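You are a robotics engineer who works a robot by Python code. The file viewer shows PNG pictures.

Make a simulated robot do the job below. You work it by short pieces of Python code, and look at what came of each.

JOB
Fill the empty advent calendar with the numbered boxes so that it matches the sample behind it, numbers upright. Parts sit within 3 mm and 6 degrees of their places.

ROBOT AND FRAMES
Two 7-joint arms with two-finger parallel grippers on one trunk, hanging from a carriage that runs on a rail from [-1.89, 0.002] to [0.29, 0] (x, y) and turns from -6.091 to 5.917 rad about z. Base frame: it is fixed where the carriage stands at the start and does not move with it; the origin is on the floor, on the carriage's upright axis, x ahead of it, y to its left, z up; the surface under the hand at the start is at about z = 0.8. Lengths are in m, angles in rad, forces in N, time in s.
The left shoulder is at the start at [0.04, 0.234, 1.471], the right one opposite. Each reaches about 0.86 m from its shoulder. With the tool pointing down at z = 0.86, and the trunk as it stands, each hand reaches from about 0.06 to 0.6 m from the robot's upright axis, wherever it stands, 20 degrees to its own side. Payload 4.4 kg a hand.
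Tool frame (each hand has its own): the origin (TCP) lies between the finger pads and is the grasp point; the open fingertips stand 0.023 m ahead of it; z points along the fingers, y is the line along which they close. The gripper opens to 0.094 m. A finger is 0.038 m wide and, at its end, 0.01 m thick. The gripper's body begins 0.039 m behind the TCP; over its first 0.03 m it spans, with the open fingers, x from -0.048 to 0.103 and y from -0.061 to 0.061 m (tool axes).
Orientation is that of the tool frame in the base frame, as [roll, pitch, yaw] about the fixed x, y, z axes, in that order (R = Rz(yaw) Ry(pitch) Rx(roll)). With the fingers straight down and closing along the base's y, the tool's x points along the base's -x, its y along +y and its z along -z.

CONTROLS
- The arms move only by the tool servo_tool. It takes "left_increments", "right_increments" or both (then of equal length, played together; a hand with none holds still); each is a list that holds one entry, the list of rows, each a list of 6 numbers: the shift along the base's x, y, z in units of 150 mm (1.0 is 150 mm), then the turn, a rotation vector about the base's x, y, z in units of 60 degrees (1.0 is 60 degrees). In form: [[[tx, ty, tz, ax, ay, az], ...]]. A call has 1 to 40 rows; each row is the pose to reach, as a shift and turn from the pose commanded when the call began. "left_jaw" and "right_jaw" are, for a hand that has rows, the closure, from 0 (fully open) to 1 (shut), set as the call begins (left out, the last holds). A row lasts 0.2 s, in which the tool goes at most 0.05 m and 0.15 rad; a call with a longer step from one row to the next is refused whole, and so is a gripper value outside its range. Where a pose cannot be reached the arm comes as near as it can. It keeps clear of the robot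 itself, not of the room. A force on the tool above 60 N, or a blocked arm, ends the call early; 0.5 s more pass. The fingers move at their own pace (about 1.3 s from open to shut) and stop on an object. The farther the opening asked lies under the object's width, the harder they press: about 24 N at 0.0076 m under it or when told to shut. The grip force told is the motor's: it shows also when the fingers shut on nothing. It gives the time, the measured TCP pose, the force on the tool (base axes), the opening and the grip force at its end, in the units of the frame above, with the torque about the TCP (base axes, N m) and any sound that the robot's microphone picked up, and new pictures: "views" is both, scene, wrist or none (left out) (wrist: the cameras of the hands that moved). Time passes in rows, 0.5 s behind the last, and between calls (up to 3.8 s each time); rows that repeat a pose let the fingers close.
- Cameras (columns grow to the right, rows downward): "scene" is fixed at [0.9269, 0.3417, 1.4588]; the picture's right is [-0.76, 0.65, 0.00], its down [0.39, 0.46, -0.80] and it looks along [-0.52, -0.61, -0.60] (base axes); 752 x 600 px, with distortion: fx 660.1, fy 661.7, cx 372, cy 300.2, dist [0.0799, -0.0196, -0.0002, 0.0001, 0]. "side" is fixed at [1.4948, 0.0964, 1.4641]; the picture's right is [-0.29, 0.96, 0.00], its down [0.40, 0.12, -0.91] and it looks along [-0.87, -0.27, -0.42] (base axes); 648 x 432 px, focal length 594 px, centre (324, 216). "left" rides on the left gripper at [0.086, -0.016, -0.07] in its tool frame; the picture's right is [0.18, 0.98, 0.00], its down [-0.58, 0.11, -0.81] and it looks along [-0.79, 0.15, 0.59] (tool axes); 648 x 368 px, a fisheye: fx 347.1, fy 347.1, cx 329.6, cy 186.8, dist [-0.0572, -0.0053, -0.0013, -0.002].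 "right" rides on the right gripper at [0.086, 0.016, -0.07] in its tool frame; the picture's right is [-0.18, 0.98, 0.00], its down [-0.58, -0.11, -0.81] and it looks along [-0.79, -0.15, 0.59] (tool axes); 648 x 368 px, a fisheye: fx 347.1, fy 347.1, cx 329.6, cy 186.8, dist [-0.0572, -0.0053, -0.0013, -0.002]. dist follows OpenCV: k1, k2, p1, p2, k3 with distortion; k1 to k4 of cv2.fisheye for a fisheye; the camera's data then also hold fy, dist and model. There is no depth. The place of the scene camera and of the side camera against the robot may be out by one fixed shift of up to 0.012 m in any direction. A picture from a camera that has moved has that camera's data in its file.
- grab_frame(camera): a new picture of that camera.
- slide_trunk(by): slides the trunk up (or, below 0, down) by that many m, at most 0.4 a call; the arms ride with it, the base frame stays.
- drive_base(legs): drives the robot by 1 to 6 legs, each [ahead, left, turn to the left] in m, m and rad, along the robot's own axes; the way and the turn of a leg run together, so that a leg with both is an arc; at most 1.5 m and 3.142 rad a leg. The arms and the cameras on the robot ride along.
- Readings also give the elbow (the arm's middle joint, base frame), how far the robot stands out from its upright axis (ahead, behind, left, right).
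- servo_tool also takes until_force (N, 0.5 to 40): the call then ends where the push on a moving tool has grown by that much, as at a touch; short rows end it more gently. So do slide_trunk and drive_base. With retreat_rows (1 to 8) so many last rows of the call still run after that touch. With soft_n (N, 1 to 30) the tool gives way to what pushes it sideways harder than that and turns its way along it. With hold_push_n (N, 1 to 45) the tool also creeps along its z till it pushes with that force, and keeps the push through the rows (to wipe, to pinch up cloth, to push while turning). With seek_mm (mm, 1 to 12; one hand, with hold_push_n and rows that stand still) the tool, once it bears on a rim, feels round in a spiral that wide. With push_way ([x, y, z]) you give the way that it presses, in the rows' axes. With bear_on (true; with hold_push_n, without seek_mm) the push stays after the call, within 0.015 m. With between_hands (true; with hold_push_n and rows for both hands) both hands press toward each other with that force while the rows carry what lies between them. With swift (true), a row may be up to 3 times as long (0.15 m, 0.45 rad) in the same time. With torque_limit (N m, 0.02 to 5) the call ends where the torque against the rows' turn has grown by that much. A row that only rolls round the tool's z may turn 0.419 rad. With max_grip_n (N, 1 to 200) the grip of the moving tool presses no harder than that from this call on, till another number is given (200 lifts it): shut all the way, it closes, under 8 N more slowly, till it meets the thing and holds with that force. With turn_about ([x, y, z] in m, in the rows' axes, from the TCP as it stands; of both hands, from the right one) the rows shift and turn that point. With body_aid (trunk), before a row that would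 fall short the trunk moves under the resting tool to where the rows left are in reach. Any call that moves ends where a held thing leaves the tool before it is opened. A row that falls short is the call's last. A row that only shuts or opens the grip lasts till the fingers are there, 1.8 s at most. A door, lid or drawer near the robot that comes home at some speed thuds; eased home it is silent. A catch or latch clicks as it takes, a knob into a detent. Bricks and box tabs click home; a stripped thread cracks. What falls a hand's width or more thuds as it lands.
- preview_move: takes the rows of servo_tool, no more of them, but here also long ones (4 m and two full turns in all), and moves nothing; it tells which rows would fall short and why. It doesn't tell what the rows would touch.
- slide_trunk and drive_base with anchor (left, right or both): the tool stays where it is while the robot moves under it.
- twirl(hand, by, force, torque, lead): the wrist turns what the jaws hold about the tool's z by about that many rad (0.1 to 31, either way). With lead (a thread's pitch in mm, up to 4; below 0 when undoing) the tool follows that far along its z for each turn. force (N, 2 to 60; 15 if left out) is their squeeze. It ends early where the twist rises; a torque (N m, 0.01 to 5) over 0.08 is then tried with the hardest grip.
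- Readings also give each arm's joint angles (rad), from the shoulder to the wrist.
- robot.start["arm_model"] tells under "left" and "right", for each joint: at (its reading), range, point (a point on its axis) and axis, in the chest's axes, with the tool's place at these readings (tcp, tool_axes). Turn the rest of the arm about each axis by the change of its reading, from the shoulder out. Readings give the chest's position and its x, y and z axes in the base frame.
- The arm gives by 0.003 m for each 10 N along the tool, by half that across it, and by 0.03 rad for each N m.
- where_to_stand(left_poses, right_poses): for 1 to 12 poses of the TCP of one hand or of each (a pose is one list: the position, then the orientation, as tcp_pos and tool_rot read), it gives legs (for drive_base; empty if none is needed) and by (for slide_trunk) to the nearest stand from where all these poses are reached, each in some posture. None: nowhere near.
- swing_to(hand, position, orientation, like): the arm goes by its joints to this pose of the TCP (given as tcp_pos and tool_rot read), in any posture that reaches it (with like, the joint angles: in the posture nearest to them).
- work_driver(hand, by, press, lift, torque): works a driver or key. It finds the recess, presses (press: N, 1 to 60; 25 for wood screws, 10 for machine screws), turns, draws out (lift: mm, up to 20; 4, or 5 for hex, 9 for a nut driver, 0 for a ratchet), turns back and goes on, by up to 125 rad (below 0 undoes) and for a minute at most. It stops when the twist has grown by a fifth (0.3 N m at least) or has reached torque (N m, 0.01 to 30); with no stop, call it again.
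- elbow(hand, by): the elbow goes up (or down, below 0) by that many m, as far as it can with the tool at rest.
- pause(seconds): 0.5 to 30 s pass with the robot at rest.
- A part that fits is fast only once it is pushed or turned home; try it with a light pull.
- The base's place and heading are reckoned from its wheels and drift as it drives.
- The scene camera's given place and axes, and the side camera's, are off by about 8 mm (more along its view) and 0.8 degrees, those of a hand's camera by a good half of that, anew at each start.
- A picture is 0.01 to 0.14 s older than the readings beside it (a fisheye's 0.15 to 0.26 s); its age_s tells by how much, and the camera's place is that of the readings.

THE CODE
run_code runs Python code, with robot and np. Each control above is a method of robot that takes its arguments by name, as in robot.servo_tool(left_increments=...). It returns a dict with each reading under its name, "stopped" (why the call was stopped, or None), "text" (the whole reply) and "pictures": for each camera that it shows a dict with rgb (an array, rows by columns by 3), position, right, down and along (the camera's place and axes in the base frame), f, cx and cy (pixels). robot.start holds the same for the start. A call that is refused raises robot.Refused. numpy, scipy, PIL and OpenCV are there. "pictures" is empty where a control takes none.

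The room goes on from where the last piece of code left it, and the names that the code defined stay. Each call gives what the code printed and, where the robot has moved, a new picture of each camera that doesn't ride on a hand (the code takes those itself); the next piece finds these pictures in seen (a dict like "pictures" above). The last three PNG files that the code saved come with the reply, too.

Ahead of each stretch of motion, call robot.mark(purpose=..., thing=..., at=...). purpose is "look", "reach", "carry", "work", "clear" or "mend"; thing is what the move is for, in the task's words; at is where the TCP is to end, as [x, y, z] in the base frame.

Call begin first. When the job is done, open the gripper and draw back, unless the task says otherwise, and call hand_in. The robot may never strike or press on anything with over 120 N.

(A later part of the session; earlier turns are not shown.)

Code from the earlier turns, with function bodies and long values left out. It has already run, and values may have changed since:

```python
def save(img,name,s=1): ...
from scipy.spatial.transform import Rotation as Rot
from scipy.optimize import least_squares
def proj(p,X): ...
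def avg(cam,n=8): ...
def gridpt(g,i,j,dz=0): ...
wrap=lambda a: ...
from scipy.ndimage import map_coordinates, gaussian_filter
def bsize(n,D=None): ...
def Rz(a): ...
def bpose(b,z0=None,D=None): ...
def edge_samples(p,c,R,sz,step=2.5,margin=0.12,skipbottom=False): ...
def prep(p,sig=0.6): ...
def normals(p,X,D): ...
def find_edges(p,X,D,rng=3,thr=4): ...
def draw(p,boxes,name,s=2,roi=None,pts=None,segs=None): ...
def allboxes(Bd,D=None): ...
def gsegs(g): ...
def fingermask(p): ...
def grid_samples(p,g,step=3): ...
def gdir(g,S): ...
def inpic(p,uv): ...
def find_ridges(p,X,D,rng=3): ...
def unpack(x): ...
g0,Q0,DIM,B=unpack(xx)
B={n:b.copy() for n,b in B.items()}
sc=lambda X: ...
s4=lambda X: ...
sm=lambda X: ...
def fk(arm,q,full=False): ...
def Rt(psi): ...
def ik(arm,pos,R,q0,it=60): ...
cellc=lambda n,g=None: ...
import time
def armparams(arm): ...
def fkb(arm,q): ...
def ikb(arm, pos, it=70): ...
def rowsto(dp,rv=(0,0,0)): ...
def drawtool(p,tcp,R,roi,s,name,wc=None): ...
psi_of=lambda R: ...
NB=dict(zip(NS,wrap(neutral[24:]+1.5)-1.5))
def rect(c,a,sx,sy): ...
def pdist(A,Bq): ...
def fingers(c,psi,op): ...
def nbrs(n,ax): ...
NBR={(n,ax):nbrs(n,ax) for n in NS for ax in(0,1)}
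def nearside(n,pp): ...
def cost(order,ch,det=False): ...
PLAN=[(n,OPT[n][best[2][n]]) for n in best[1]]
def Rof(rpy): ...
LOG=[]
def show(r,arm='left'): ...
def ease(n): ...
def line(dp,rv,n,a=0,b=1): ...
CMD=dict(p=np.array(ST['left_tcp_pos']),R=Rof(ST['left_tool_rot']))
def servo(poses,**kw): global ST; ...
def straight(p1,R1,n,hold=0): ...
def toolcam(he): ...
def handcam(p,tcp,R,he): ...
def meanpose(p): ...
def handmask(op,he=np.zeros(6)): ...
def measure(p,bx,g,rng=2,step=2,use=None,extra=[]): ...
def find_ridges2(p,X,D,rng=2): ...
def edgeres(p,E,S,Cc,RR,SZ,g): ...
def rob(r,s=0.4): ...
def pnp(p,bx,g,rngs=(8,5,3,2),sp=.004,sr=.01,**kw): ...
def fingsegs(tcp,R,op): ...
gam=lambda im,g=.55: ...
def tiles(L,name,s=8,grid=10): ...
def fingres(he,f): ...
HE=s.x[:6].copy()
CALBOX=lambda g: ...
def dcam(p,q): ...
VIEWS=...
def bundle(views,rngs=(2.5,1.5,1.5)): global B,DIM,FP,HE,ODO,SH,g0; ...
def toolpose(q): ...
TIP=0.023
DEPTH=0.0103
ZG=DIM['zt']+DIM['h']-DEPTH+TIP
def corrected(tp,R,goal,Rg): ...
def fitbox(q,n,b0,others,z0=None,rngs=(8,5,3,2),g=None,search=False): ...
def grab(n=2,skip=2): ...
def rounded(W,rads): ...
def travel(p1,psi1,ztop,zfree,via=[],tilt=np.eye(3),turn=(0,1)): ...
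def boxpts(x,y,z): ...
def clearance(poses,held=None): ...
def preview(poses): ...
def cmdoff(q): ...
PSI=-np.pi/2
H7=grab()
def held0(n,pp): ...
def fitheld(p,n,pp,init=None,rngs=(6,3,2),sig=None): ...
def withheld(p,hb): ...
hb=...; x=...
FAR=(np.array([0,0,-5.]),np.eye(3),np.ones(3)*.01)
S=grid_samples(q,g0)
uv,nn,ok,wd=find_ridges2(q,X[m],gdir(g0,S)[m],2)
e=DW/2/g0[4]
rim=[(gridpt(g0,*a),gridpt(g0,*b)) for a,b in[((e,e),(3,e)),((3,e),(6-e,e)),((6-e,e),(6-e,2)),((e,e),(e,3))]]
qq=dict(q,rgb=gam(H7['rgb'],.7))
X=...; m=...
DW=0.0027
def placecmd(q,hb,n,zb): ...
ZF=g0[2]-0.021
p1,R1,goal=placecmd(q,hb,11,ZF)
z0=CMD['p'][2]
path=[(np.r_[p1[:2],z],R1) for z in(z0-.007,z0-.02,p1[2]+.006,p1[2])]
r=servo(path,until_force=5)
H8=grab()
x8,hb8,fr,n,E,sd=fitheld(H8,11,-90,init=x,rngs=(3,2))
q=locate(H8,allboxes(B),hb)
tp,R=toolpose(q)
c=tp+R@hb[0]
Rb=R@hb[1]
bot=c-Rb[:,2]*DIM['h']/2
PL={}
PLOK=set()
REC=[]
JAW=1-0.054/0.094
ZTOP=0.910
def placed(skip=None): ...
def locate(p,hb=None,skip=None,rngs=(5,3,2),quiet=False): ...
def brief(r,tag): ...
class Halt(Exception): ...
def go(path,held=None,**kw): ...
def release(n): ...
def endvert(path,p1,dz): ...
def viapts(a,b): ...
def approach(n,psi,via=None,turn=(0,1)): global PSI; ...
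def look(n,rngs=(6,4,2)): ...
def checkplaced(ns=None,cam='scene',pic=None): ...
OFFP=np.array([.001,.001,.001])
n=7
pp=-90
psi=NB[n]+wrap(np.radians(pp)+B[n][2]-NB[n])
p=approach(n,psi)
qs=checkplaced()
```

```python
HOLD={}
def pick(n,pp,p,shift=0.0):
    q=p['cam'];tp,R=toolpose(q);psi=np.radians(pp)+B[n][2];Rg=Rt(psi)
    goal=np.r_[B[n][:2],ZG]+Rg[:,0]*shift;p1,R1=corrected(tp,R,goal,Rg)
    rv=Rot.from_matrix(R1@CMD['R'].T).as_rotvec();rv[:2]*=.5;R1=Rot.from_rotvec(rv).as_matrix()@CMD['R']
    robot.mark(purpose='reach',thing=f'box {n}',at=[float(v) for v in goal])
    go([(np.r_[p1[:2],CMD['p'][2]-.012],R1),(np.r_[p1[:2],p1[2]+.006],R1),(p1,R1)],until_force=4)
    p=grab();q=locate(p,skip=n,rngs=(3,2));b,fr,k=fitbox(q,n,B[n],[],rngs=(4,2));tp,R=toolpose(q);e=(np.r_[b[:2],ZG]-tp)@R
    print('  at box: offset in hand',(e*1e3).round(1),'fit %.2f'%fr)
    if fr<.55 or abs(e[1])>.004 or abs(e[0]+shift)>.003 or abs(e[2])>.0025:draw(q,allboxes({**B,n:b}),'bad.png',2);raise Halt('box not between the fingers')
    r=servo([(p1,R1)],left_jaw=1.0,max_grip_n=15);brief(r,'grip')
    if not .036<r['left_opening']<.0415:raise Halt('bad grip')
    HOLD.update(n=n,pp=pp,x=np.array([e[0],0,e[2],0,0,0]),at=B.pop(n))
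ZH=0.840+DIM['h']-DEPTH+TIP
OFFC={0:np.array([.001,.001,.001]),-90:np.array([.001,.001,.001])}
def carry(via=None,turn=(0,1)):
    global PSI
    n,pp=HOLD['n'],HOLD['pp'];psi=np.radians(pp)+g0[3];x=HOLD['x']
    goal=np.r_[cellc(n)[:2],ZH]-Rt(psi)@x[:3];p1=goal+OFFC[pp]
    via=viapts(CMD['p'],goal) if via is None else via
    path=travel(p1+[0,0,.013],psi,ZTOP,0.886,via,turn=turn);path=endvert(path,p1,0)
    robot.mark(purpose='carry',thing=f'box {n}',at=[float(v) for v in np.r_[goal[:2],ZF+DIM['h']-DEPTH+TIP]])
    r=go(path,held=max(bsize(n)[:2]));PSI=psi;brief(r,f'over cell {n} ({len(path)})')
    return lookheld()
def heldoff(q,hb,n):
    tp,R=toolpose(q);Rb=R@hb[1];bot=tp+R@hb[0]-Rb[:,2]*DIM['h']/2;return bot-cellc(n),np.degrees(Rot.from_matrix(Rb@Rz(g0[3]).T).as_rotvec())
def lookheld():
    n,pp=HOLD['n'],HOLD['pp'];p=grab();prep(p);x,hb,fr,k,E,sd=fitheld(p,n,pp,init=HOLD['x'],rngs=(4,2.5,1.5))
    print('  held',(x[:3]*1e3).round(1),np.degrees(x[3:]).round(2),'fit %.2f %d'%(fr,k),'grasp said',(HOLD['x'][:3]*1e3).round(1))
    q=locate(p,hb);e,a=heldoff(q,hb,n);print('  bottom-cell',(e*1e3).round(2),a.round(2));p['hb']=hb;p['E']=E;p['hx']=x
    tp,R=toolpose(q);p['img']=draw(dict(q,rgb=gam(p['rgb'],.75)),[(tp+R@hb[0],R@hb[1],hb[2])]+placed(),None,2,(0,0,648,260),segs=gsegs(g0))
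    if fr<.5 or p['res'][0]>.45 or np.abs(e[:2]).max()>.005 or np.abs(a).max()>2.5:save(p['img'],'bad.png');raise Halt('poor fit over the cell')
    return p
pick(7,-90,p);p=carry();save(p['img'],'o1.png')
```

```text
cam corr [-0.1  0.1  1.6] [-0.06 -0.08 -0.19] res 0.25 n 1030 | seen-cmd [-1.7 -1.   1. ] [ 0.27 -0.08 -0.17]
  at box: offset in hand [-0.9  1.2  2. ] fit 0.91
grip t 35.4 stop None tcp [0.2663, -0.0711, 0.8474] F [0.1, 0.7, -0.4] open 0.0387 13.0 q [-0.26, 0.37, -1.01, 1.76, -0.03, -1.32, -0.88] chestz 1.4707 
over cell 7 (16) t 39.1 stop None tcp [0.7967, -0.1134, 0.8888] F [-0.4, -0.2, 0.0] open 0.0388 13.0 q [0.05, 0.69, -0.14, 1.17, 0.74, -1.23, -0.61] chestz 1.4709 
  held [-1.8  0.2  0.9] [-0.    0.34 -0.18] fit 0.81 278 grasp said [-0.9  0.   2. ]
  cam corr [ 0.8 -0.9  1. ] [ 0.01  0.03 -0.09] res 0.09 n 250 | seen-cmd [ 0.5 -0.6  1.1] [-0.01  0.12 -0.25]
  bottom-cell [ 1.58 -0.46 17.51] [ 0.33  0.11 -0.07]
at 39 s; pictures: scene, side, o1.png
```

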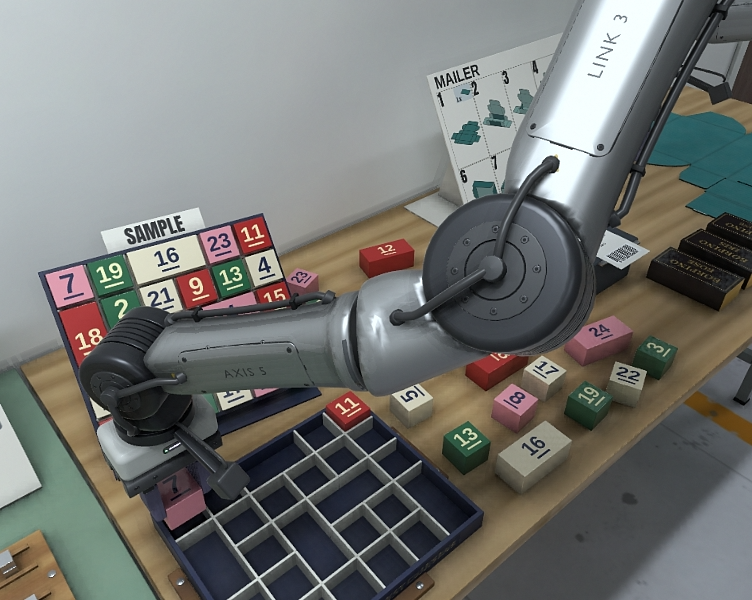

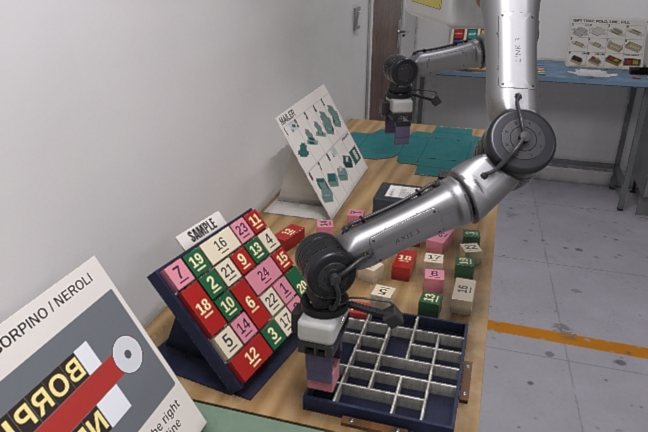

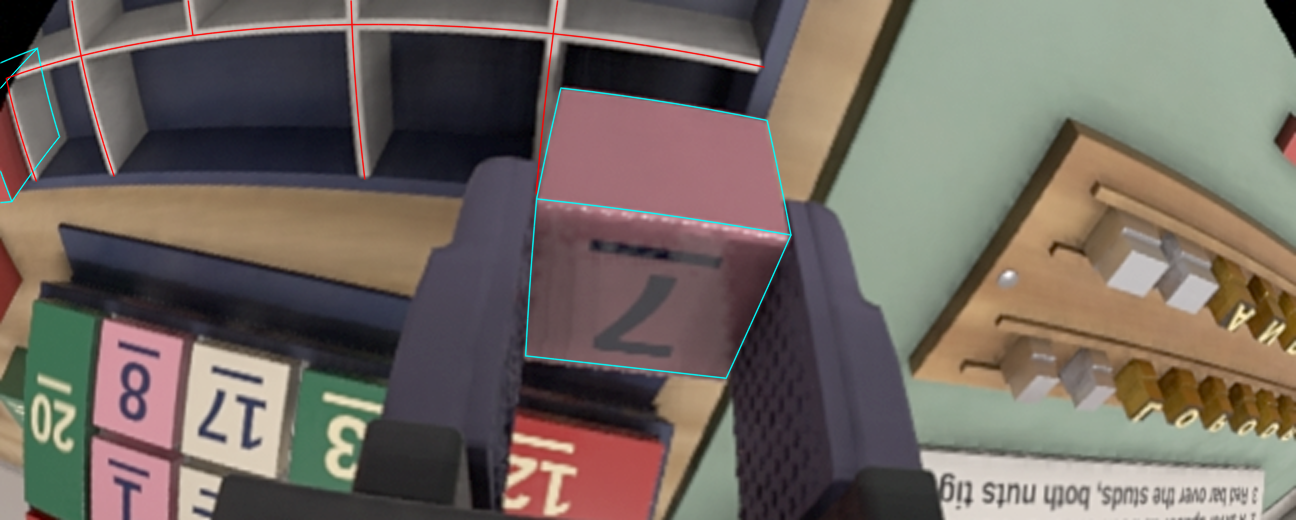

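```python
t0=time.time();p=lookheld();print(time.time()-t0)
for i in range(4):
    r=robot.grab_frame(camera='left');print(r.get('clock'),r['pictures']['left']['age_s'],r['pictures']['left']['position'],r['text'][:100])
```

```text
held [-1.8  0.2  0.9] [ 0.    0.35 -0.17] fit 0.81 279 grasp said [-0.9  0.   2. ]
  cam corr [ 0.8 -0.9  1. ] [ 0.01  0.03 -0.09] res 0.08 n 248 | seen-cmd [ 0.5 -0.6  1.1] [-0.01  0.12 -0.25]
  bottom-cell [ 1.58 -0.47 17.49] [ 0.34  0.12 -0.08]
4.998550176620483
None 0.212 [ 0.7815 -0.0271  0.9591] taken
None 0.212 [ 0.7815 -0.0271  0.9591] taken
None 0.212 [ 0.7815 -0.0271  0.9591] taken
None 0.212 [ 0.7815 -0.0271  0.9591] taken
at 39 s; pictures: none, as the robot has not moved
```

```python
ST=robot.pause(seconds=0.5);brief(ST,'rest');p=lookheld()
```

```text
rest t 39.6 stop None tcp [0.7967, -0.1135, 0.8889] F [0.0, 0.2, -0.1] open 0.0388 13.0 q [0.05, 0.69, -0.14, 1.17, 0.74, -1.23, -0.61] chestz 1.4709 
  held [-1.8  0.2  0.8] [ 0.02  0.32 -0.13] fit 0.81 278 grasp said [-0.9  0.   2. ]
  cam corr [ 1.2 -1.  -0.3] [ 0.12 -0.04 -0.13] res 0.09 n 247 | seen-cmd [ 0.9 -0.7 -0.3] [ 0.1   0.03 -0.29]
  bottom-cell [ 2.05 -0.43 16.21] [ 0.42  0.05 -0.17]
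at 40 s; pictures: scene, side
```

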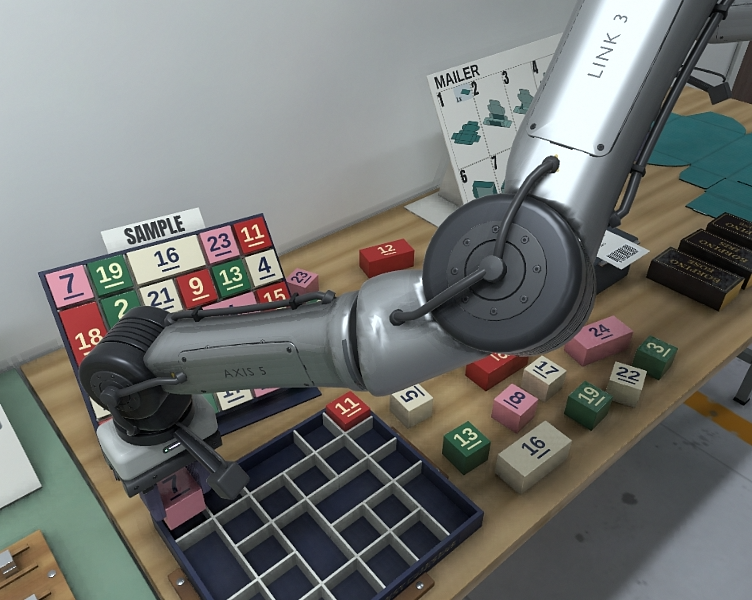

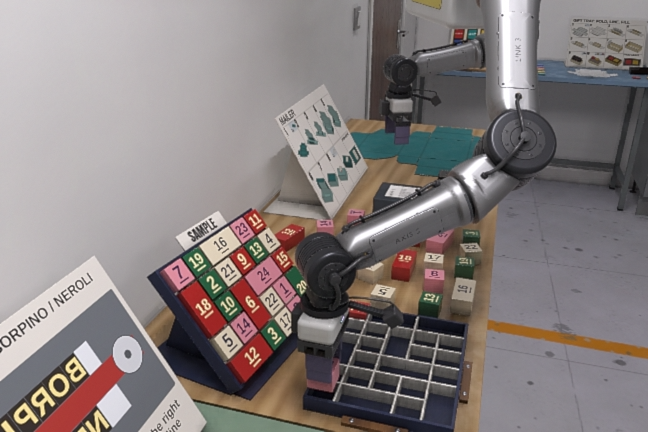

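```python
def endvert(path,p1,dz=None):
    R=path[-1][1];p1=np.array(p1,float);h=path[-1][0][2]-p1[2]
    return path+[(p1+[0,0,h*.25],R),(p1+[0,0,h*.02],R),(p1,R)]
def finalz(n,pp,hb):
    """lowest bottom height at which the fingertips stay above dividers and neighbours"""
    depth=TIP-(hb[0][2]-DIM['h']/2);ax=0 if pp==0 else 1
    lim=ZF+DIM['h']+0.0018 if NBR[n,ax]&set(PL) else g0[2]+0.0012
    return max(ZF,lim+depth-DIM['h'])
def lower(p,zb,first=0.006,ease_=False):
    n=HOLD['n'];p1,R1,goal=placecmd(p['cam'],p['hb'],n,zb);z0=CMD['p'][2];d=z0-p1[2]
    zs=[z0-min(first,d*.5)]+([z0-d*.5] if d>.025 else [])+([p1[2]+.0015,p1[2]+.0002] if ease_ else [])+[p1[2]]
    robot.mark(purpose='carry',thing=f'box {n}',at=[float(v) for v in goal])
    r=servo([(np.r_[p1[:2],z],R1) for z in zs],until_force=5);brief(r,'down');return r
def lookin():
    n=HOLD['n'];hb=HOLD['hb'];p=grab();q=locate(p,hb,rngs=(4,2));e,a=heldoff(q,hb,n);print('  in cell: bottom-cell',(e*1e3).round(2),a.round(2));p['hb']=hb;return p,e
r=lower(p,g0[2]+.003,ease_=True);p=lookheld();HOLD['hb']=p['hb']
e,a=heldoff(p['cam'],p['hb'],7)
if not r['stopped'] and np.abs(e[:2]).max()<.0015:
    r=lower(p,finalz(7,-90,p['hb']),first=.002);p2,e=lookin();save(gam(p2['rgb'],.7),'l.png',2)
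```

```text
down t 40.8 stop None tcp [0.7936, -0.1127, 0.8751] F [0.3, 0.2, -0.5] open 0.0388 13.2 q [0.06, 0.67, -0.15, 1.12, 0.73, -1.2, -0.62] chestz 1.4709 
  held [-1.6  0.2  0.6] [ 0.01  0.17 -0.19] fit 0.83 291 grasp said [-0.9  0.   2. ]
  cam corr [ 2.1 -1.5  0.2] [-0.01 -0.24 -0.05] res 0.11 n 244 | seen-cmd [ 1.1 -1.4  0.4] [ 0.28 -0.09 -0.37]
  bottom-cell [ 0.25 -0.36  3.88] [ 0.16 -0.12 -0.01]
down t 42.3 stop None tcp [0.7938, -0.1127, 0.8512] F [-0.4, 0.0, -0.6] open 0.0388 13.4 q [0.1, 0.64, -0.16, 1.01, 0.73, -1.13, -0.67] chestz 1.4709 
  cam corr [ 0.9 -1.5  1.2] [ 0.12  0.03 -0.22] res 0.14 n 245 | seen-cmd [ 0.5 -1.4  1.6] [ 0.07 -0.04 -0.23]
  in cell: bottom-cell [ -0.64  -0.17 -19.73] [-0.16  0.02  0.14]
at 42 s; pictures: scene, side, l.png
```

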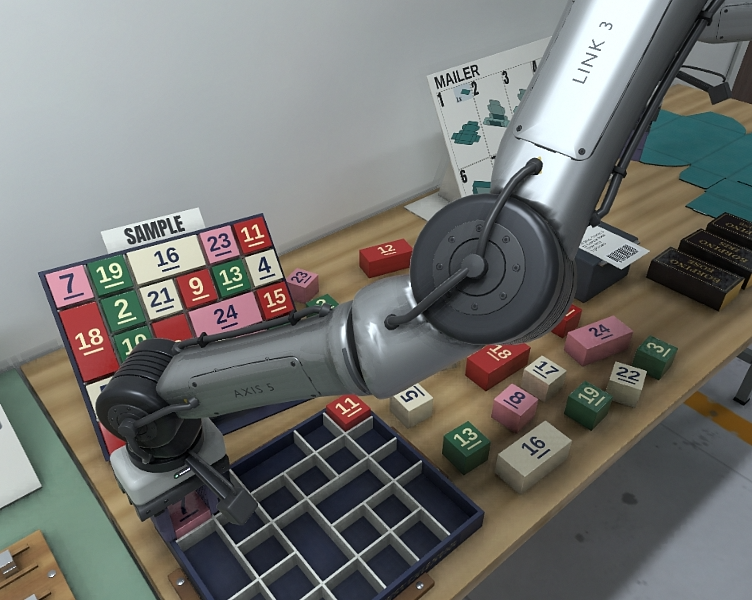

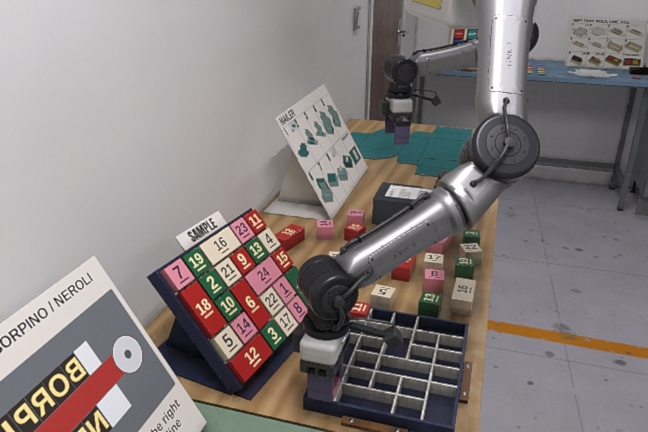

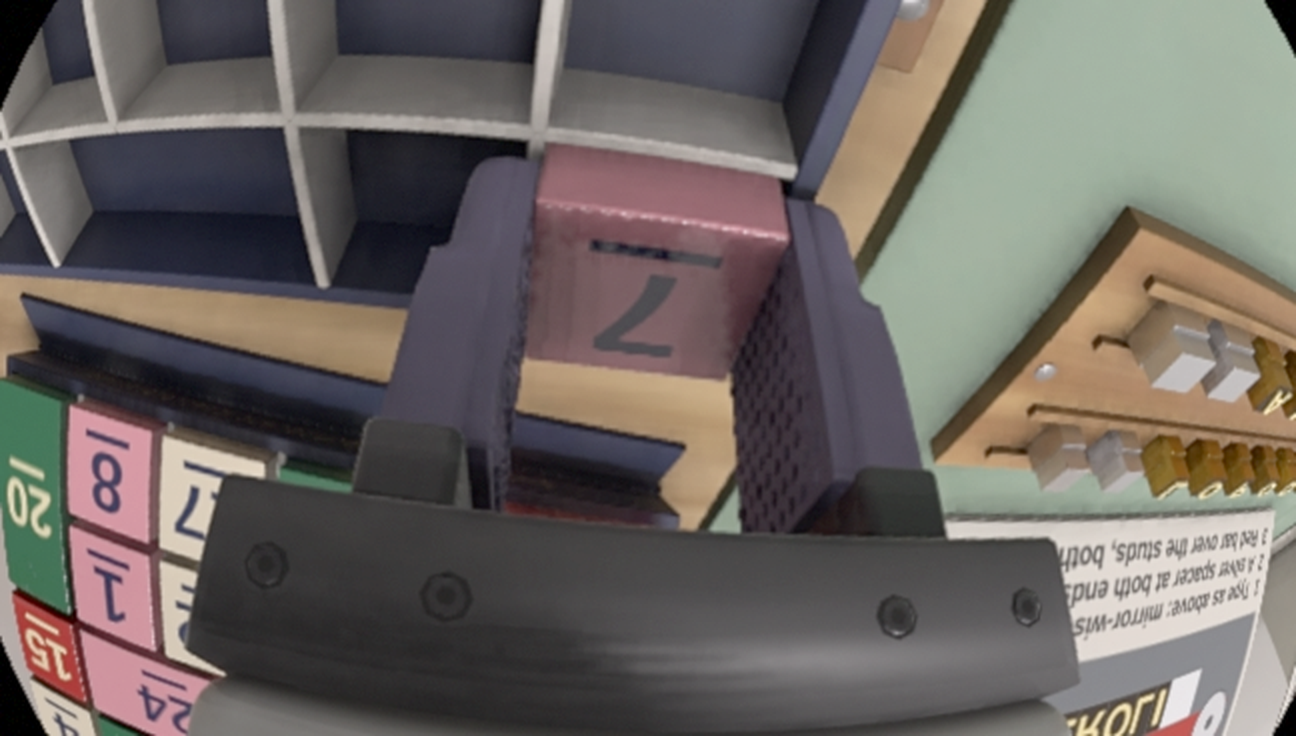

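```python
def pick(n,pp,p,shift=0.0):
    q=p['cam'];tp,R=toolpose(q);psi=np.radians(pp)+B[n][2];Rg=Rt(psi)
    goal=np.r_[B[n][:2],ZG]+Rg[:,0]*shift;p1,R1=corrected(tp,R,goal,Rg)
    rv=Rot.from_matrix(R1@CMD['R'].T).as_rotvec();rv[:2]*=.5;R1=Rot.from_rotvec(rv).as_matrix()@CMD['R']
    robot.mark(purpose='reach',thing=f'box {n}',at=[float(v) for v in goal])
    go([(np.r_[p1[:2],CMD['p'][2]-.012],R1),(np.r_[p1[:2],p1[2]+.001],R1),(p1,R1)],until_force=4)
    p=grab(1,0);q=locate(p,skip=n,rngs=(3,2),quiet=True);b,fr,k=fitbox(q,n,B[n],[],rngs=(4,2));tp,R=toolpose(q);e=(np.r_[b[:2],ZG]-tp)@R
    print('  at box: offset in hand',(e*1e3).round(1),'fit %.2f'%fr)
    if fr<.55 or abs(e[1])>.004 or abs(e[0]+shift)>.003 or abs(e[2])>.0025:draw(q,allboxes({**B,n:b}),'bad.png',2);raise Halt('box not between the fingers')
    r=servo([(p1,R1)],left_jaw=1.0,max_grip_n=15);brief(r,'grip')
    if not .036<r['left_opening']<.0415:raise Halt('bad grip')
    HOLD.update(n=n,pp=pp,x=np.array([e[0],0,e[2]-.0003,0,0,0]),at=B.pop(n))
def grab(n=2,skip=0):
    p=avg('left',n);p['tcp']=np.array(ST['left_tcp_pos']);p['R']=Rof(ST['left_tool_rot']);p['op']=ST['left_opening'];p['q']=ST['left_joint angles'];p['cmd']=dict(CMD);return p
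def approach(n,psi,via=None,turn=(0,1)):
    global PSI
    goal=np.r_[B[n][:2],ZG+0.030];p1=goal+OFFP
    via=viapts(CMD['p'],goal) if via is None else via
    path=travel(p1+[0,0,.008],psi,max(0.898,CMD['p'][2]+.04),CMD['p'][2]+0.02,via,turn=turn);R=path[-1][1];path+=[(p1+[0,0,.0008],R),(p1,R)]
    robot.mark(purpose='reach',thing=f'box {n}',at=[float(v) for v in np.r_[B[n][:2],ZG]])
    r=go(path);PSI=psi;brief(r,f'over {n} ({len(path)})')
    return look(n)
OFFP=np.array([.0015,.0015,.001]);OFFC[-90]=np.array([0,.001,.0005])
pickpsi=lambda n,pp:NB[n]+wrap(np.radians(pp)+B[n][2]-NB[n])
release(7)
p=approach(3,pickpsi(3,-90));qs=checkplaced();pick(3,-90,p);p=carry();save(p['img'],'o1.png')
```

```text
open t 43.1 stop None tcp [0.7938, -0.1127, 0.8513] F [0.7, 0.0, 0.2] open 0.0537 0.0 q [0.1, 0.64, -0.16, 1.01, 0.73, -1.13, -0.66] chestz 1.4709 
over 3 (19) t 47.2 stop None tcp [0.1748, 0.0689, 0.8766] F [0.7, -0.6, 0.3] open 0.0537 0.1 q [-0.95, 0.02, -0.56, 1.83, -0.52, -1.02, 0.33] chestz 1.4714 
  cam corr [-0.8  0.5  0.2] [-0.16 -0.14 -0.31] res 0.22 n 895 | seen-cmd [-2.  -0.7 -0.6] [ 0.11  0.03 -0.44]
  box 3 moved [ 0.1 -0.2] 0.9 fit 0.67 240
  placed 7 scene [-1.4  0.8] 0.0 fit 0.99 76
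  at box: offset in hand [-0.4 -1.  -0.6] fit 0.72
grip t 50.2 stop None tcp [0.1772, 0.069, 0.8465] F [0.7, -0.2, 0.1] open 0.0387 13.7 q [-0.91, -0.0, -0.53, 1.72, -0.52, -0.95, 0.37] chestz 1.4714 
over cell 3 (18) t 54.1 stop None tcp [0.706, 0.0652, 0.8851] F [0.3, -0.1, 0.5] open 0.0387 14.6 q [-0.61, 0.91, -0.09, 1.59, 0.86, -0.9, -0.35] chestz 1.4714 
  held [ 0.3 -0.6 -0.3] [0.04 1.16 0.04] fit 0.61 277 grasp said [-0.4  0.  -0.9]
  cam corr [ 2.2 -2.  -0.6] [-0.    0.08 -0.23] res 0.14 n 796 | seen-cmd [ 0.9 -0.8 -0.4] [-0.   -0.01 -0.27]
  bottom-cell [ 0.3   1.16 13.76] [ 1.15  0.02 -0.31]
at 54 s; pictures: scene, side, o1.png
```

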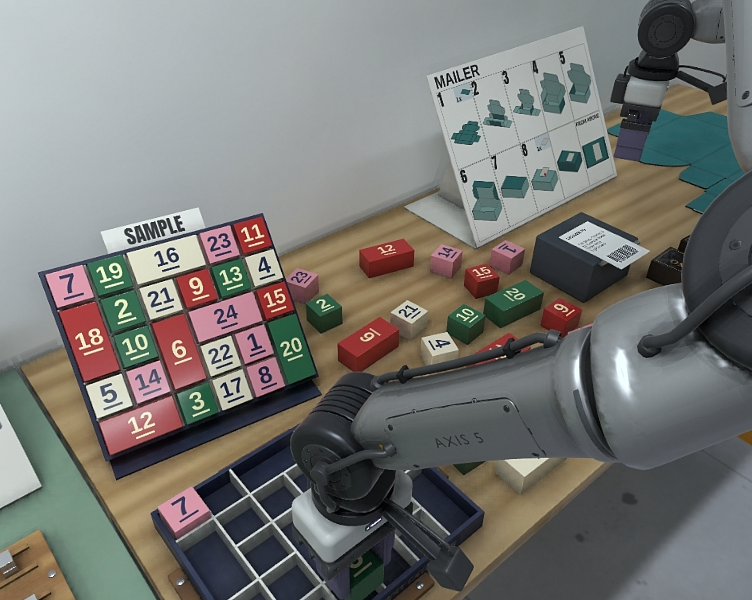

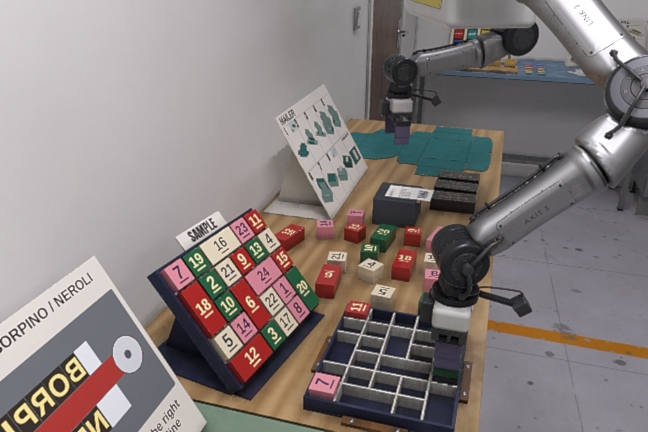

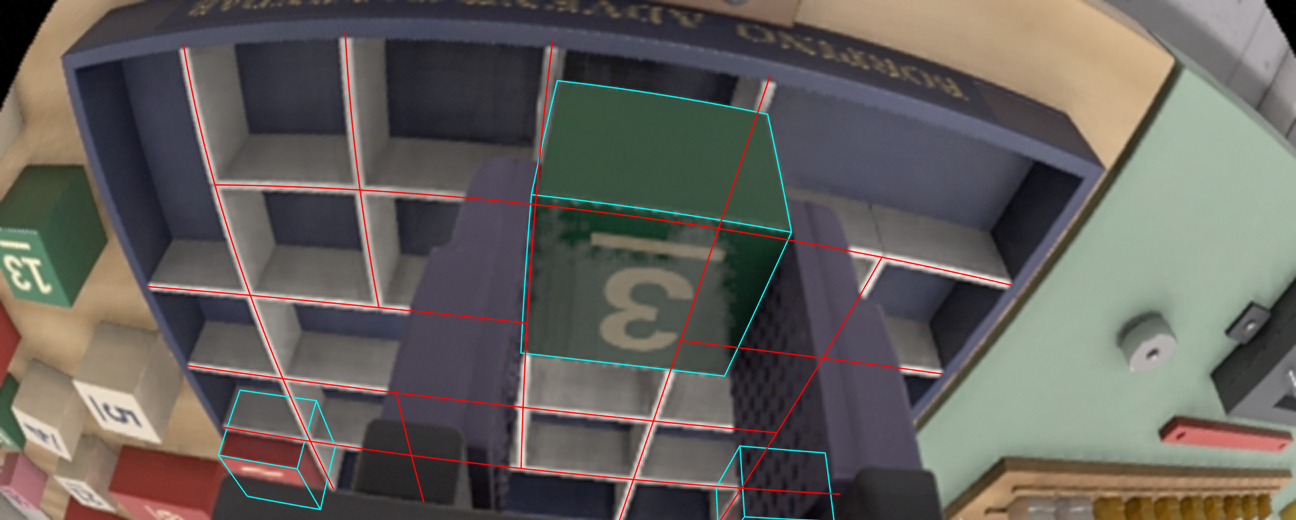

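```python
SIGH=np.array([.002,.00015,.0005,.002,.004,.004])
def fitheld(p,n,pp,init=None,rngs=(4,2.5,1.5),sig=SIGH):
    t=toolcam(HE);q=dict(p,**{k:t[k] for k in('position','right','down','along')});q['mask']=np.zeros((368,648),bool);q['mask'][245:]=True
    c0,Rb=held0(n,pp);sz=bsize(n);x0=init.copy();x0[1]=.0001;x0[5]=-.003;x=x0.copy()
    pose=lambda x:(c0+x[:3],Rot.from_rotvec(x[3:]).as_matrix()@Rb)
    for rng in rngs:
        c,R=pose(x);Uu,Dd,ty=edge_samples(q,c,R,sz,step=2);X=c+(Uu*sz)@R.T;D=Dd@R.T
        uv,nn,ok,st=find_edges(q,X,D,rng,thr=3)
        bypad=(np.abs(D[:,0])>.9)&(np.abs(X[:,0])<.021)&np.char.startswith(ty,'t')     # top edges that lie against the pads
        ok&=~bypad&~((ty=='vs')&(X[:,2]<.026))&~((ty=='vi')&(X[:,2]<.026))
        ok&=~((X[:,0]<.021)&~np.char.startswith(ty,'t')&(X[:,0]<sz.max()/2-.01 if sz.max()>.05 else X[:,0]<0))
        w=np.where((ty=='ti'),0.4,1.0)
        E=np.c_[np.zeros(ok.sum()),Uu[ok],uv[ok],nn[ok],w[ok]]
        def f(x):
            c,R=pose(x);return np.r_[rob(edgeres(q,E,np.zeros((0,6)),c[None],R[None],sz[None],g0),max(.4,rng/4))/3,(x-x0)/sig]
        s=least_squares(f,x,x_scale=[.001]*3+[.01]*3);x=s.x
    c,R=pose(x);r=edgeres(q,E,np.zeros((0,6)),c[None],R[None],sz[None],g0)/E[:,8]
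    return x,(c,R,sz),float(np.mean(np.abs(r)<.8)),len(r),E,np.sqrt(np.diag(np.linalg.inv(s.jac.T@s.jac)))
p=lookheld();t=dict(toolcam(HE),rgb=gam(p['rgb'],.6));draw(t,[p['hb']],'o1.png',6,(240,20,420,200),pts=p['E'][:,4:6])
for a,n,z in[(H7,11,0),(REC[2],7,.0005)]:
    x,hb,fr,k,E,sd=fitheld(a,n,-90,init=np.array([0 if n==11 else -.0015,0,z,0,0,0]));print(n,(x[:3]*1e3).round(2),np.degrees(x[3:]).round(2),fr,k)
```

```text
held [ 0.6  0.1 -0.4] [ 0.02  0.01 -0.22] fit 0.89 183 grasp said [-0.4  0.  -0.9]
  cam corr [ 2.2 -2.  -0.6] [ 0.    0.08 -0.24] res 0.15 n 800 | seen-cmd [ 0.9 -0.8 -0.4] [ 0.   -0.01 -0.27]
  bottom-cell [ 1.01  1.1  13.87] [ 0.01  0.   -0.05]
11 [ 0.29 -0.14 -0.21] [ 0.01  0.03 -0.1 ] 0.8866995073891626 203
7 [-1.12  0.05 -0.23] [-0.   -0.03 -0.16] 0.73 200
at 54 s; pictures: o1.png
```

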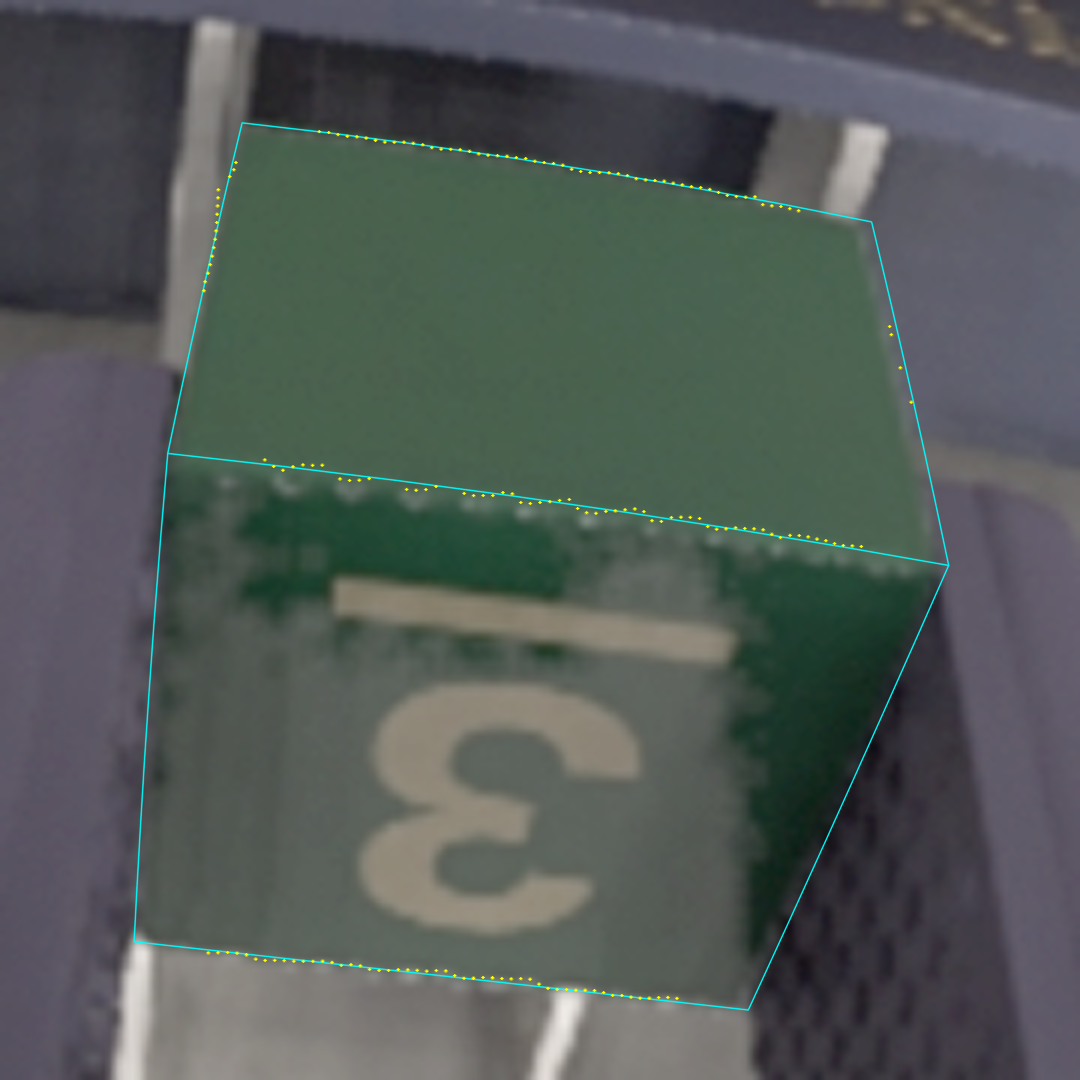

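```python
def insert(p,two=False):
    n,pp=HOLD['n'],HOLD['pp'];HOLD['hb']=p['hb'];e,a=heldoff(p['cam'],p['hb'],n)
    if two or np.abs(e[:2]).max()>.0025:
        r=lower(p,g0[2]+.003,ease_=True)
        if r['stopped']:raise Halt('touched above the cell')
        p=lookheld();HOLD['hb']=p['hb'];first=.002
    else:first=.006
    zb=finalz(n,pp,p['hb']);r=lower(p,zb,first=first);p2,e=lookin();HOLD['last']=p2
    print('  planned depth %.1f'%((zb-g0[2])*1e3))
    if e[2]>zb-g0[2]+.003 or np.abs(e[:2]).max()>.002:save(gam(p2['rgb'],.7),'bad.png',2);raise Halt('not in')
def cycle(n,pp,shift=0,**kw):
    p=approach(n,pickpsi(n,pp),**kw);checkplaced();pick(n,pp,p,shift);return carry()
insert(p);release(3)
p=cycle(17,0);save(p['img'],'o1.png')
```

```text
down t 56.4 stop stopped in row 3 (left hand): the force on the tool changed by as much as was asked; the commanded pose now lies on the row's line, as far along as the tool got tcp [0.7075, 0.0636, 0.8505] F [0.4, 0.7, 0.7] open 0.0387 13.8 q [-0.52, 0.85, -0.16, 1.46, 0.85, -0.86, -0.41] chestz 1.4714 ["stopped in row 3 (left hand): the force on the tool changed by as much as was asked; the commanded pose now lies on the row's line, as far along as the tool got"]
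  cam corr [ 0.7 -0.9 -0.7] [ 0.03  0.05 -0.32] res 0.17 n 571 | seen-cmd [-0.5 -1.  -0.4] [ 0.05  0.17 -0.31]
  in cell: bottom-cell [ -0.23   0.15 -21.1 ] [ 0.01  0.04 -0.09]
  planned depth -21.0
open t 57.1 stop None tcp [0.7075, 0.0636, 0.8505] F [-0.1, 0.0, -0.1] open 0.0539 0.1 q [-0.52, 0.85, -0.16, 1.46, 0.85, -0.86, -0.41] chestz 1.4714 
over 17 (14) t 60.2 stop None tcp [0.3256, -0.0024, 0.878] F [0.1, -0.1, -0.2] open 0.0539 0.1 q [-0.69, 0.29, -0.49, 1.98, -0.11, -1.24, 0.19] chestz 1.4706 
  cam corr [-0.6 -0.1 -0.3] [-0.13 -0.1  -0.21] res 0.23 n 1218 | seen-cmd [-2.6 -1.6  0.3] [-0.08 -0.18 -0.46]
  box 17 moved [-0.1  0. ] 0.1 fit 0.87 253
  placed 3 scene [-1.5  0.6] -0.4 fit 0.99 68
  at box: offset in hand [-0.6  0.5  0.4] fit 0.61
grip t 63.0 stop None tcp [0.3256, -0.0018, 0.8457] F [0.1, 0.0, 0.6] open 0.0387 13.0 q [-0.66, 0.27, -0.49, 1.86, -0.11, -1.16, 0.2] chestz 1.4706 
over cell 17 (17) t 66.6 stop None tcp [0.6603, 0.0647, 0.8858] F [-0.7, 0.0, -0.3] open 0.0387 12.7 q [-0.56, 0.32, 0.43, 1.71, 0.51, -1.31, 0.76] chestz 1.4706 
  held [-0.7  0.  -1.3] [ 0.01  0.1  -0.2 ] fit 0.87 196 grasp said [-0.6  0.   0.1]
  cam corr [ 1.5 -1.5  3. ] [ 0.13  0.23 -0.16] res 0.09 n 430 | seen-cmd [-1.1 -1.5  1.7] [-0.17  0.37 -0.27]
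  bottom-cell [-0.38 -0.61 18.4 ] [-0.18  0.48 -0.07]
at 67 s; pictures: scene, side, o1.png
```

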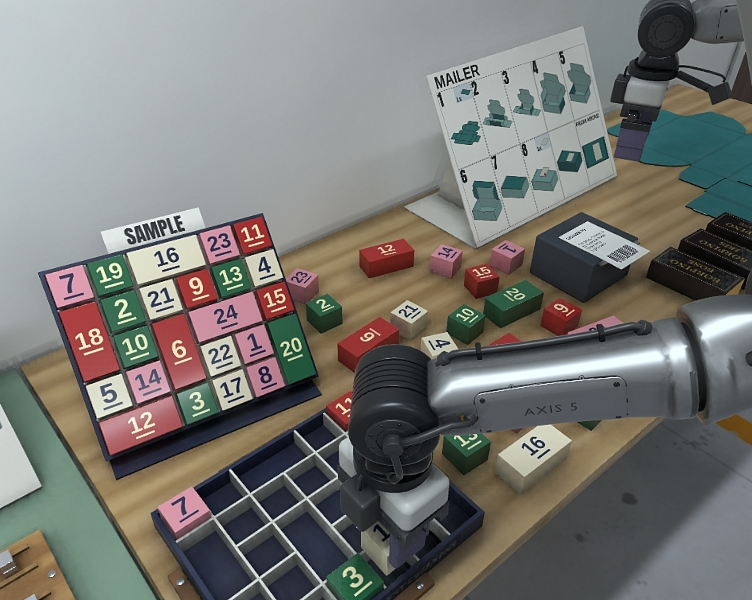

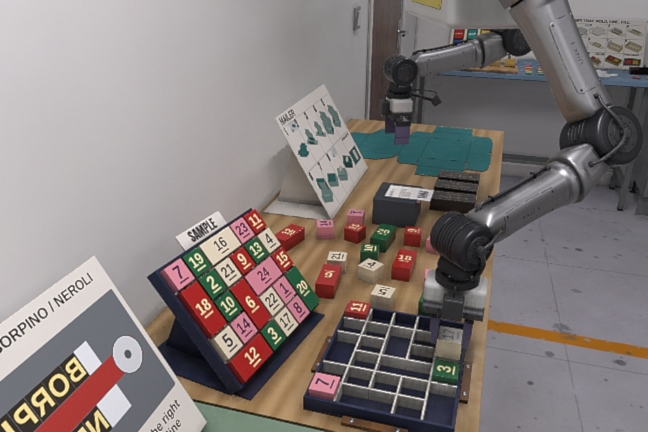

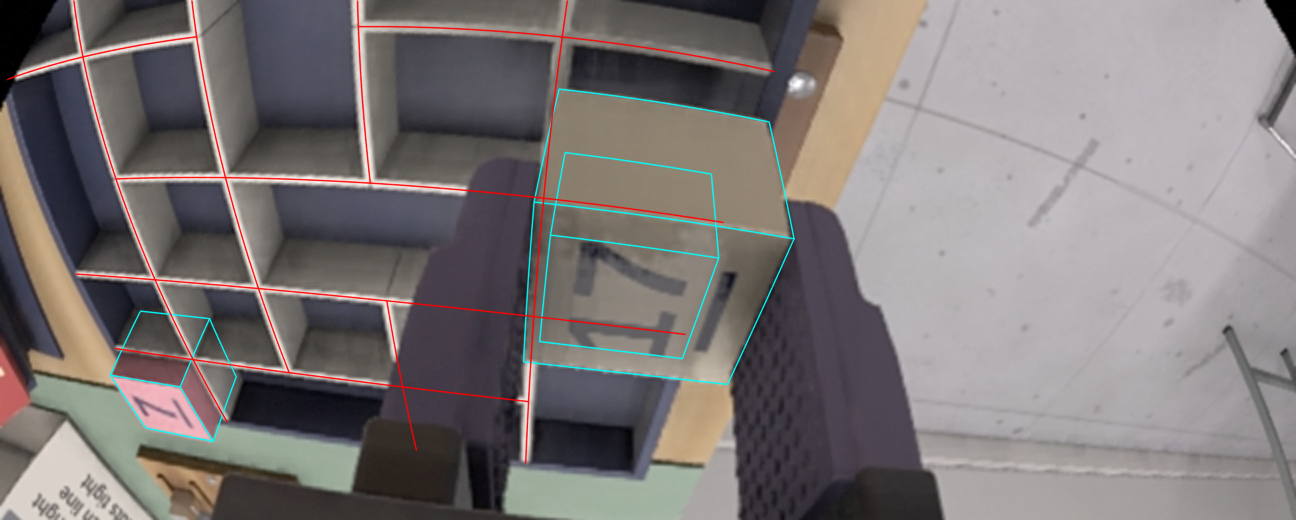

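```python
_pick=pick
def pick(n,pp,p,shift=0.0):
    _pick(n,pp,p,shift)
    p=grab();prep(p);x=HOLD['x'];c0,Rb=held0(n,pp);q=locate(p,(c0+x[:3],Rb,bsize(n)),rngs=(3,2),quiet=True);tp,R=toolpose(q)
    x[2]=tp[2]-ZG;x[3:5]=(R.T@Rot.from_matrix(Rt(psi_of(R))@R.T).as_rotvec())[:2]*[0,1]
    x2,hb,fr,k,E,sd=fitheld(p,n,pp,init=x,sig=np.array([.002,.00015,.0002,.002,.002,.004]))
    print('  gripped: z %.1f'%(x[2]*1e3),'fit',(x2[:3]*1e3).round(1),np.degrees(x2[3:]).round(2),'%.2f'%fr,'n',p['res'][1]);HOLD['x']=x2
SIGH[:]=[.001,.00015,.0003,.002,.003,.004]
insert(p);release(17)
p=cycle(16,0);save(p['img'],'o1.png')
```

```text
down t 69.0 stop stopped in row 3 (left hand): the force on the tool changed by as much as was asked; the commanded pose now lies on the row's line, as far along as the tool got tcp [0.6606, 0.0652, 0.8505] F [-0.8, -0.1, 0.5] open 0.0387 12.9 q [-0.51, 0.31, 0.4, 1.58, 0.48, -1.22, 0.73] chestz 1.4705 ["stopped in row 3 (left hand): the force on the tool changed by as much as was asked; the commanded pose now lies on the row's line, as far along as the tool got"]
  cam corr [ 1.2 -0.8 -0.6] [-0.29  0.3  -0.36] res 0.19 n 513 | seen-cmd [ 1.6 -2.  -1.2] [-0.25  0.35 -0.3 ]
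  in cell: bottom-cell [ 4.000e-02  2.000e-02 -2.097e+01] [-0.17  0.23 -0.15]
  planned depth -20.4
open t 69.8 stop None tcp [0.6626, 0.063, 0.8499] F [1.0, -0.2, -0.3] open 0.0538 0.1 q [-0.51, 0.31, 0.4, 1.58, 0.48, -1.22, 0.73] chestz 1.4706 
over 16 (10) t 72.1 stop None tcp [0.4433, 0.072, 0.877] F [0.0, -0.5, 0.6] open 0.0538 0.1 q [-0.84, -0.04, 0.22, 1.99, 0.14, -1.15, 0.88] chestz 1.4706 
  cam corr [-1.6 -0.7  0.2] [ 0.06 -0.23 -0.28] res 0.21 n 356 | seen-cmd [ 0.3 -2.5  0.4] [-0.14 -0.24 -0.04]
  box 16 moved [ 0.4 -0.2] -0.2 fit 0.87 205
  placed 17 scene [-0.5  0.5] 0.0 fit 0.99 80
  at box: offset in hand [ 0.4 -0.6 -0. ] fit 0.76
grip t 75.1 stop None tcp [0.4414, 0.0729, 0.846] F [-0.5, -0.7, -0.8] open 0.0389 13.3 q [-0.8, -0.04, 0.21, 1.87, 0.14, -1.08, 0.87] chestz 1.4706 
  gripped: z -1.1 fit [ 0.3  0.  -0.9] [-0.    0.05 -0.06] 0.64 n 396
over cell 16 (13) t 77.8 stop None tcp [0.6876, -0.1164, 0.8865] F [-0.3, 0.4, -0.4] open 0.0388 13.4 q [-0.12, 0.26, 0.28, 1.51, 0.28, -1.47, 0.84] chestz 1.4706 
  held [ 0.4 -0.1 -0.6] [-0.01 -0.12 -0.03] fit 0.82 219 grasp said [ 0.3  0.  -0.9]
  cam corr [ 0.2 -1.5  2.2] [ 0.12  0.18 -0.09] res 0.10 n 475 | seen-cmd [ 1.8 -2.5  2.7] [ 0.02  0.29 -0.14]
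  bottom-cell [ 2.5  -1.55 17.69] [ 0.02  0.17 -0.12]
at 78 s; pictures: scene, side, o1.png
```

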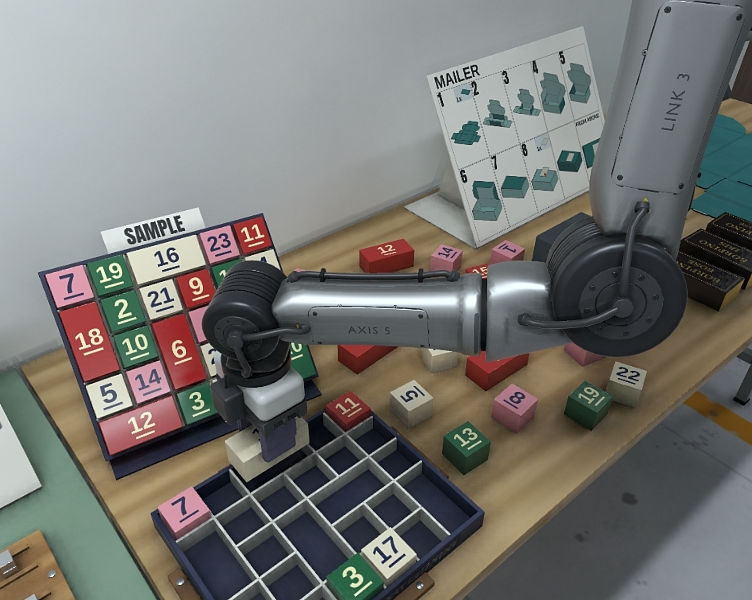

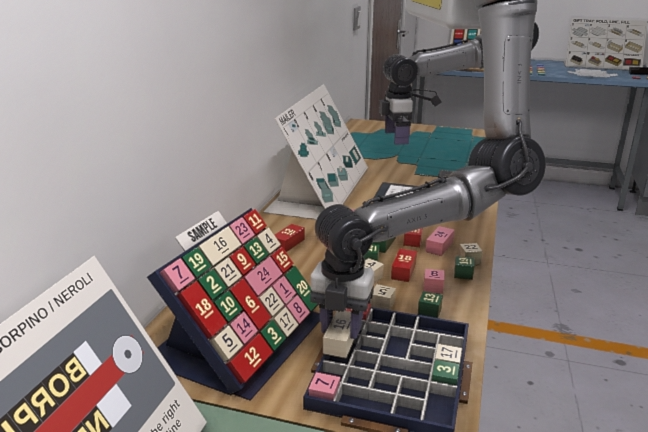

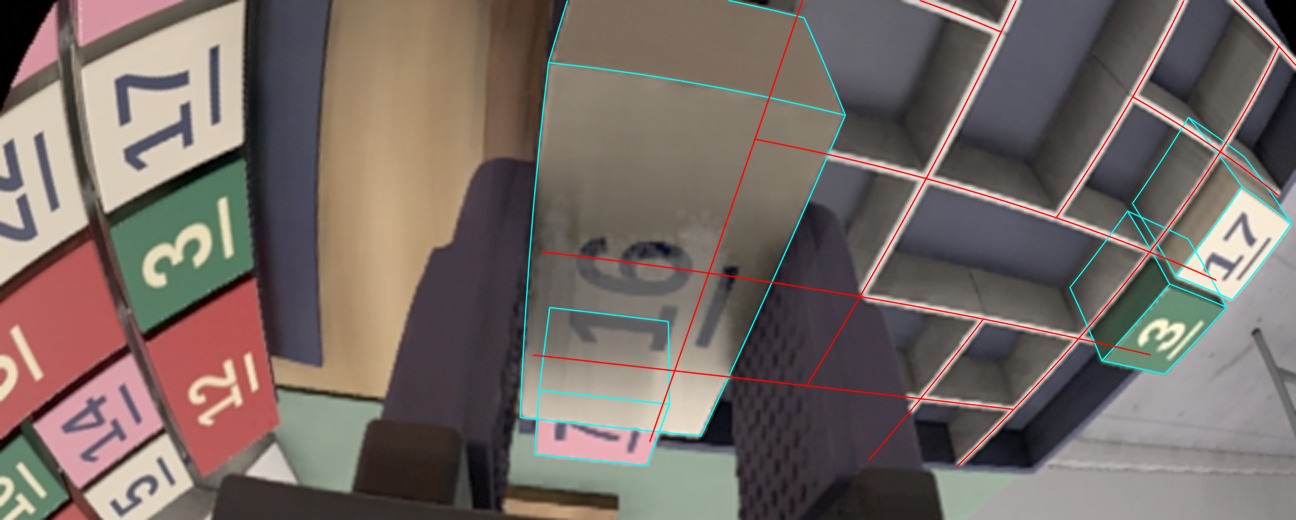

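```python
def servo(poses,**kw):
    global ST
    rows=[rowsto(np.array(p)-CMD['p'],Rot.from_matrix(R@CMD['R'].T).as_rotvec()) for p,R in poses]
    r=robot.servo_tool(left_increments=[rows],**kw);ST=r
    if r['stopped']:
        import re
        m=re.search(r'row (\d+)',r['stopped']);k=min(int(m.group(1)),len(poses))-1 if m else None
        if k is not None and "row's line" in r['stopped']:
            a=np.array(poses[k-1][0] if k else CMD['p']);b=np.array(poses[k][0]);t=np.clip((np.array(r['left_tcp_pos'])-a)@(b-a)/max((b-a)@(b-a),1e-12),0,1);CMD.update(p=a+t*(b-a),R=poses[k][1])
        else:CMD.update(p=np.array(r['left_tcp_pos']),R=Rof(r['left_tool_rot']))
    else:CMD.update(p=np.array(poses[-1][0],float),R=poses[-1][1])
    LOG.append(({k:v for k,v in r.items() if k!='pictures'},dict(CMD)));return r
def brief(r,tag):
    ex=[l for l in r['text'].split('\n') if not l.startswith(('left_','right_','clock','trunk travel','robot x','stands out','chest','left joints','right joints','stopped'))]
    print(tag,'t',r['clock'],('STOP '+r['stopped'][:60]) if r['stopped'] else '','tcp',r['left_tcp_pos'],'F',r['left_force'],'open',r['left_opening'],r['left_finger_force'],'q',np.round(r['left_joint angles'],1).tolist(),ex or '')
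np.set_printoptions(suppress=True)
ST=robot.pause(seconds=0.5);brief(ST,'rest');p=lookheld()
```

```text
rest t 78.3  tcp [0.6866, -0.1161, 0.8864] F [-0.1, -0.3, -0.8] open 0.0388 13.4 q [-0.1, 0.3, 0.3, 1.5, 0.3, -1.5, 0.8] 
  held [ 0.4 -0.1 -0.7] [-0.01 -0.12 -0.03] fit 0.81 220 grasp said [ 0.3  0.  -0.9]
  cam corr [ 1.3 -1.3  0.3] [ 0.13  0.11 -0.15] res 0.11 n 482 | seen-cmd [ 1.9 -2.6  0.1] [-0.02  0.24 -0.17]
  bottom-cell [ 2.62 -1.7  15.22] [-0.01  0.12 -0.13]
at 78 s; pictures: scene, side
```

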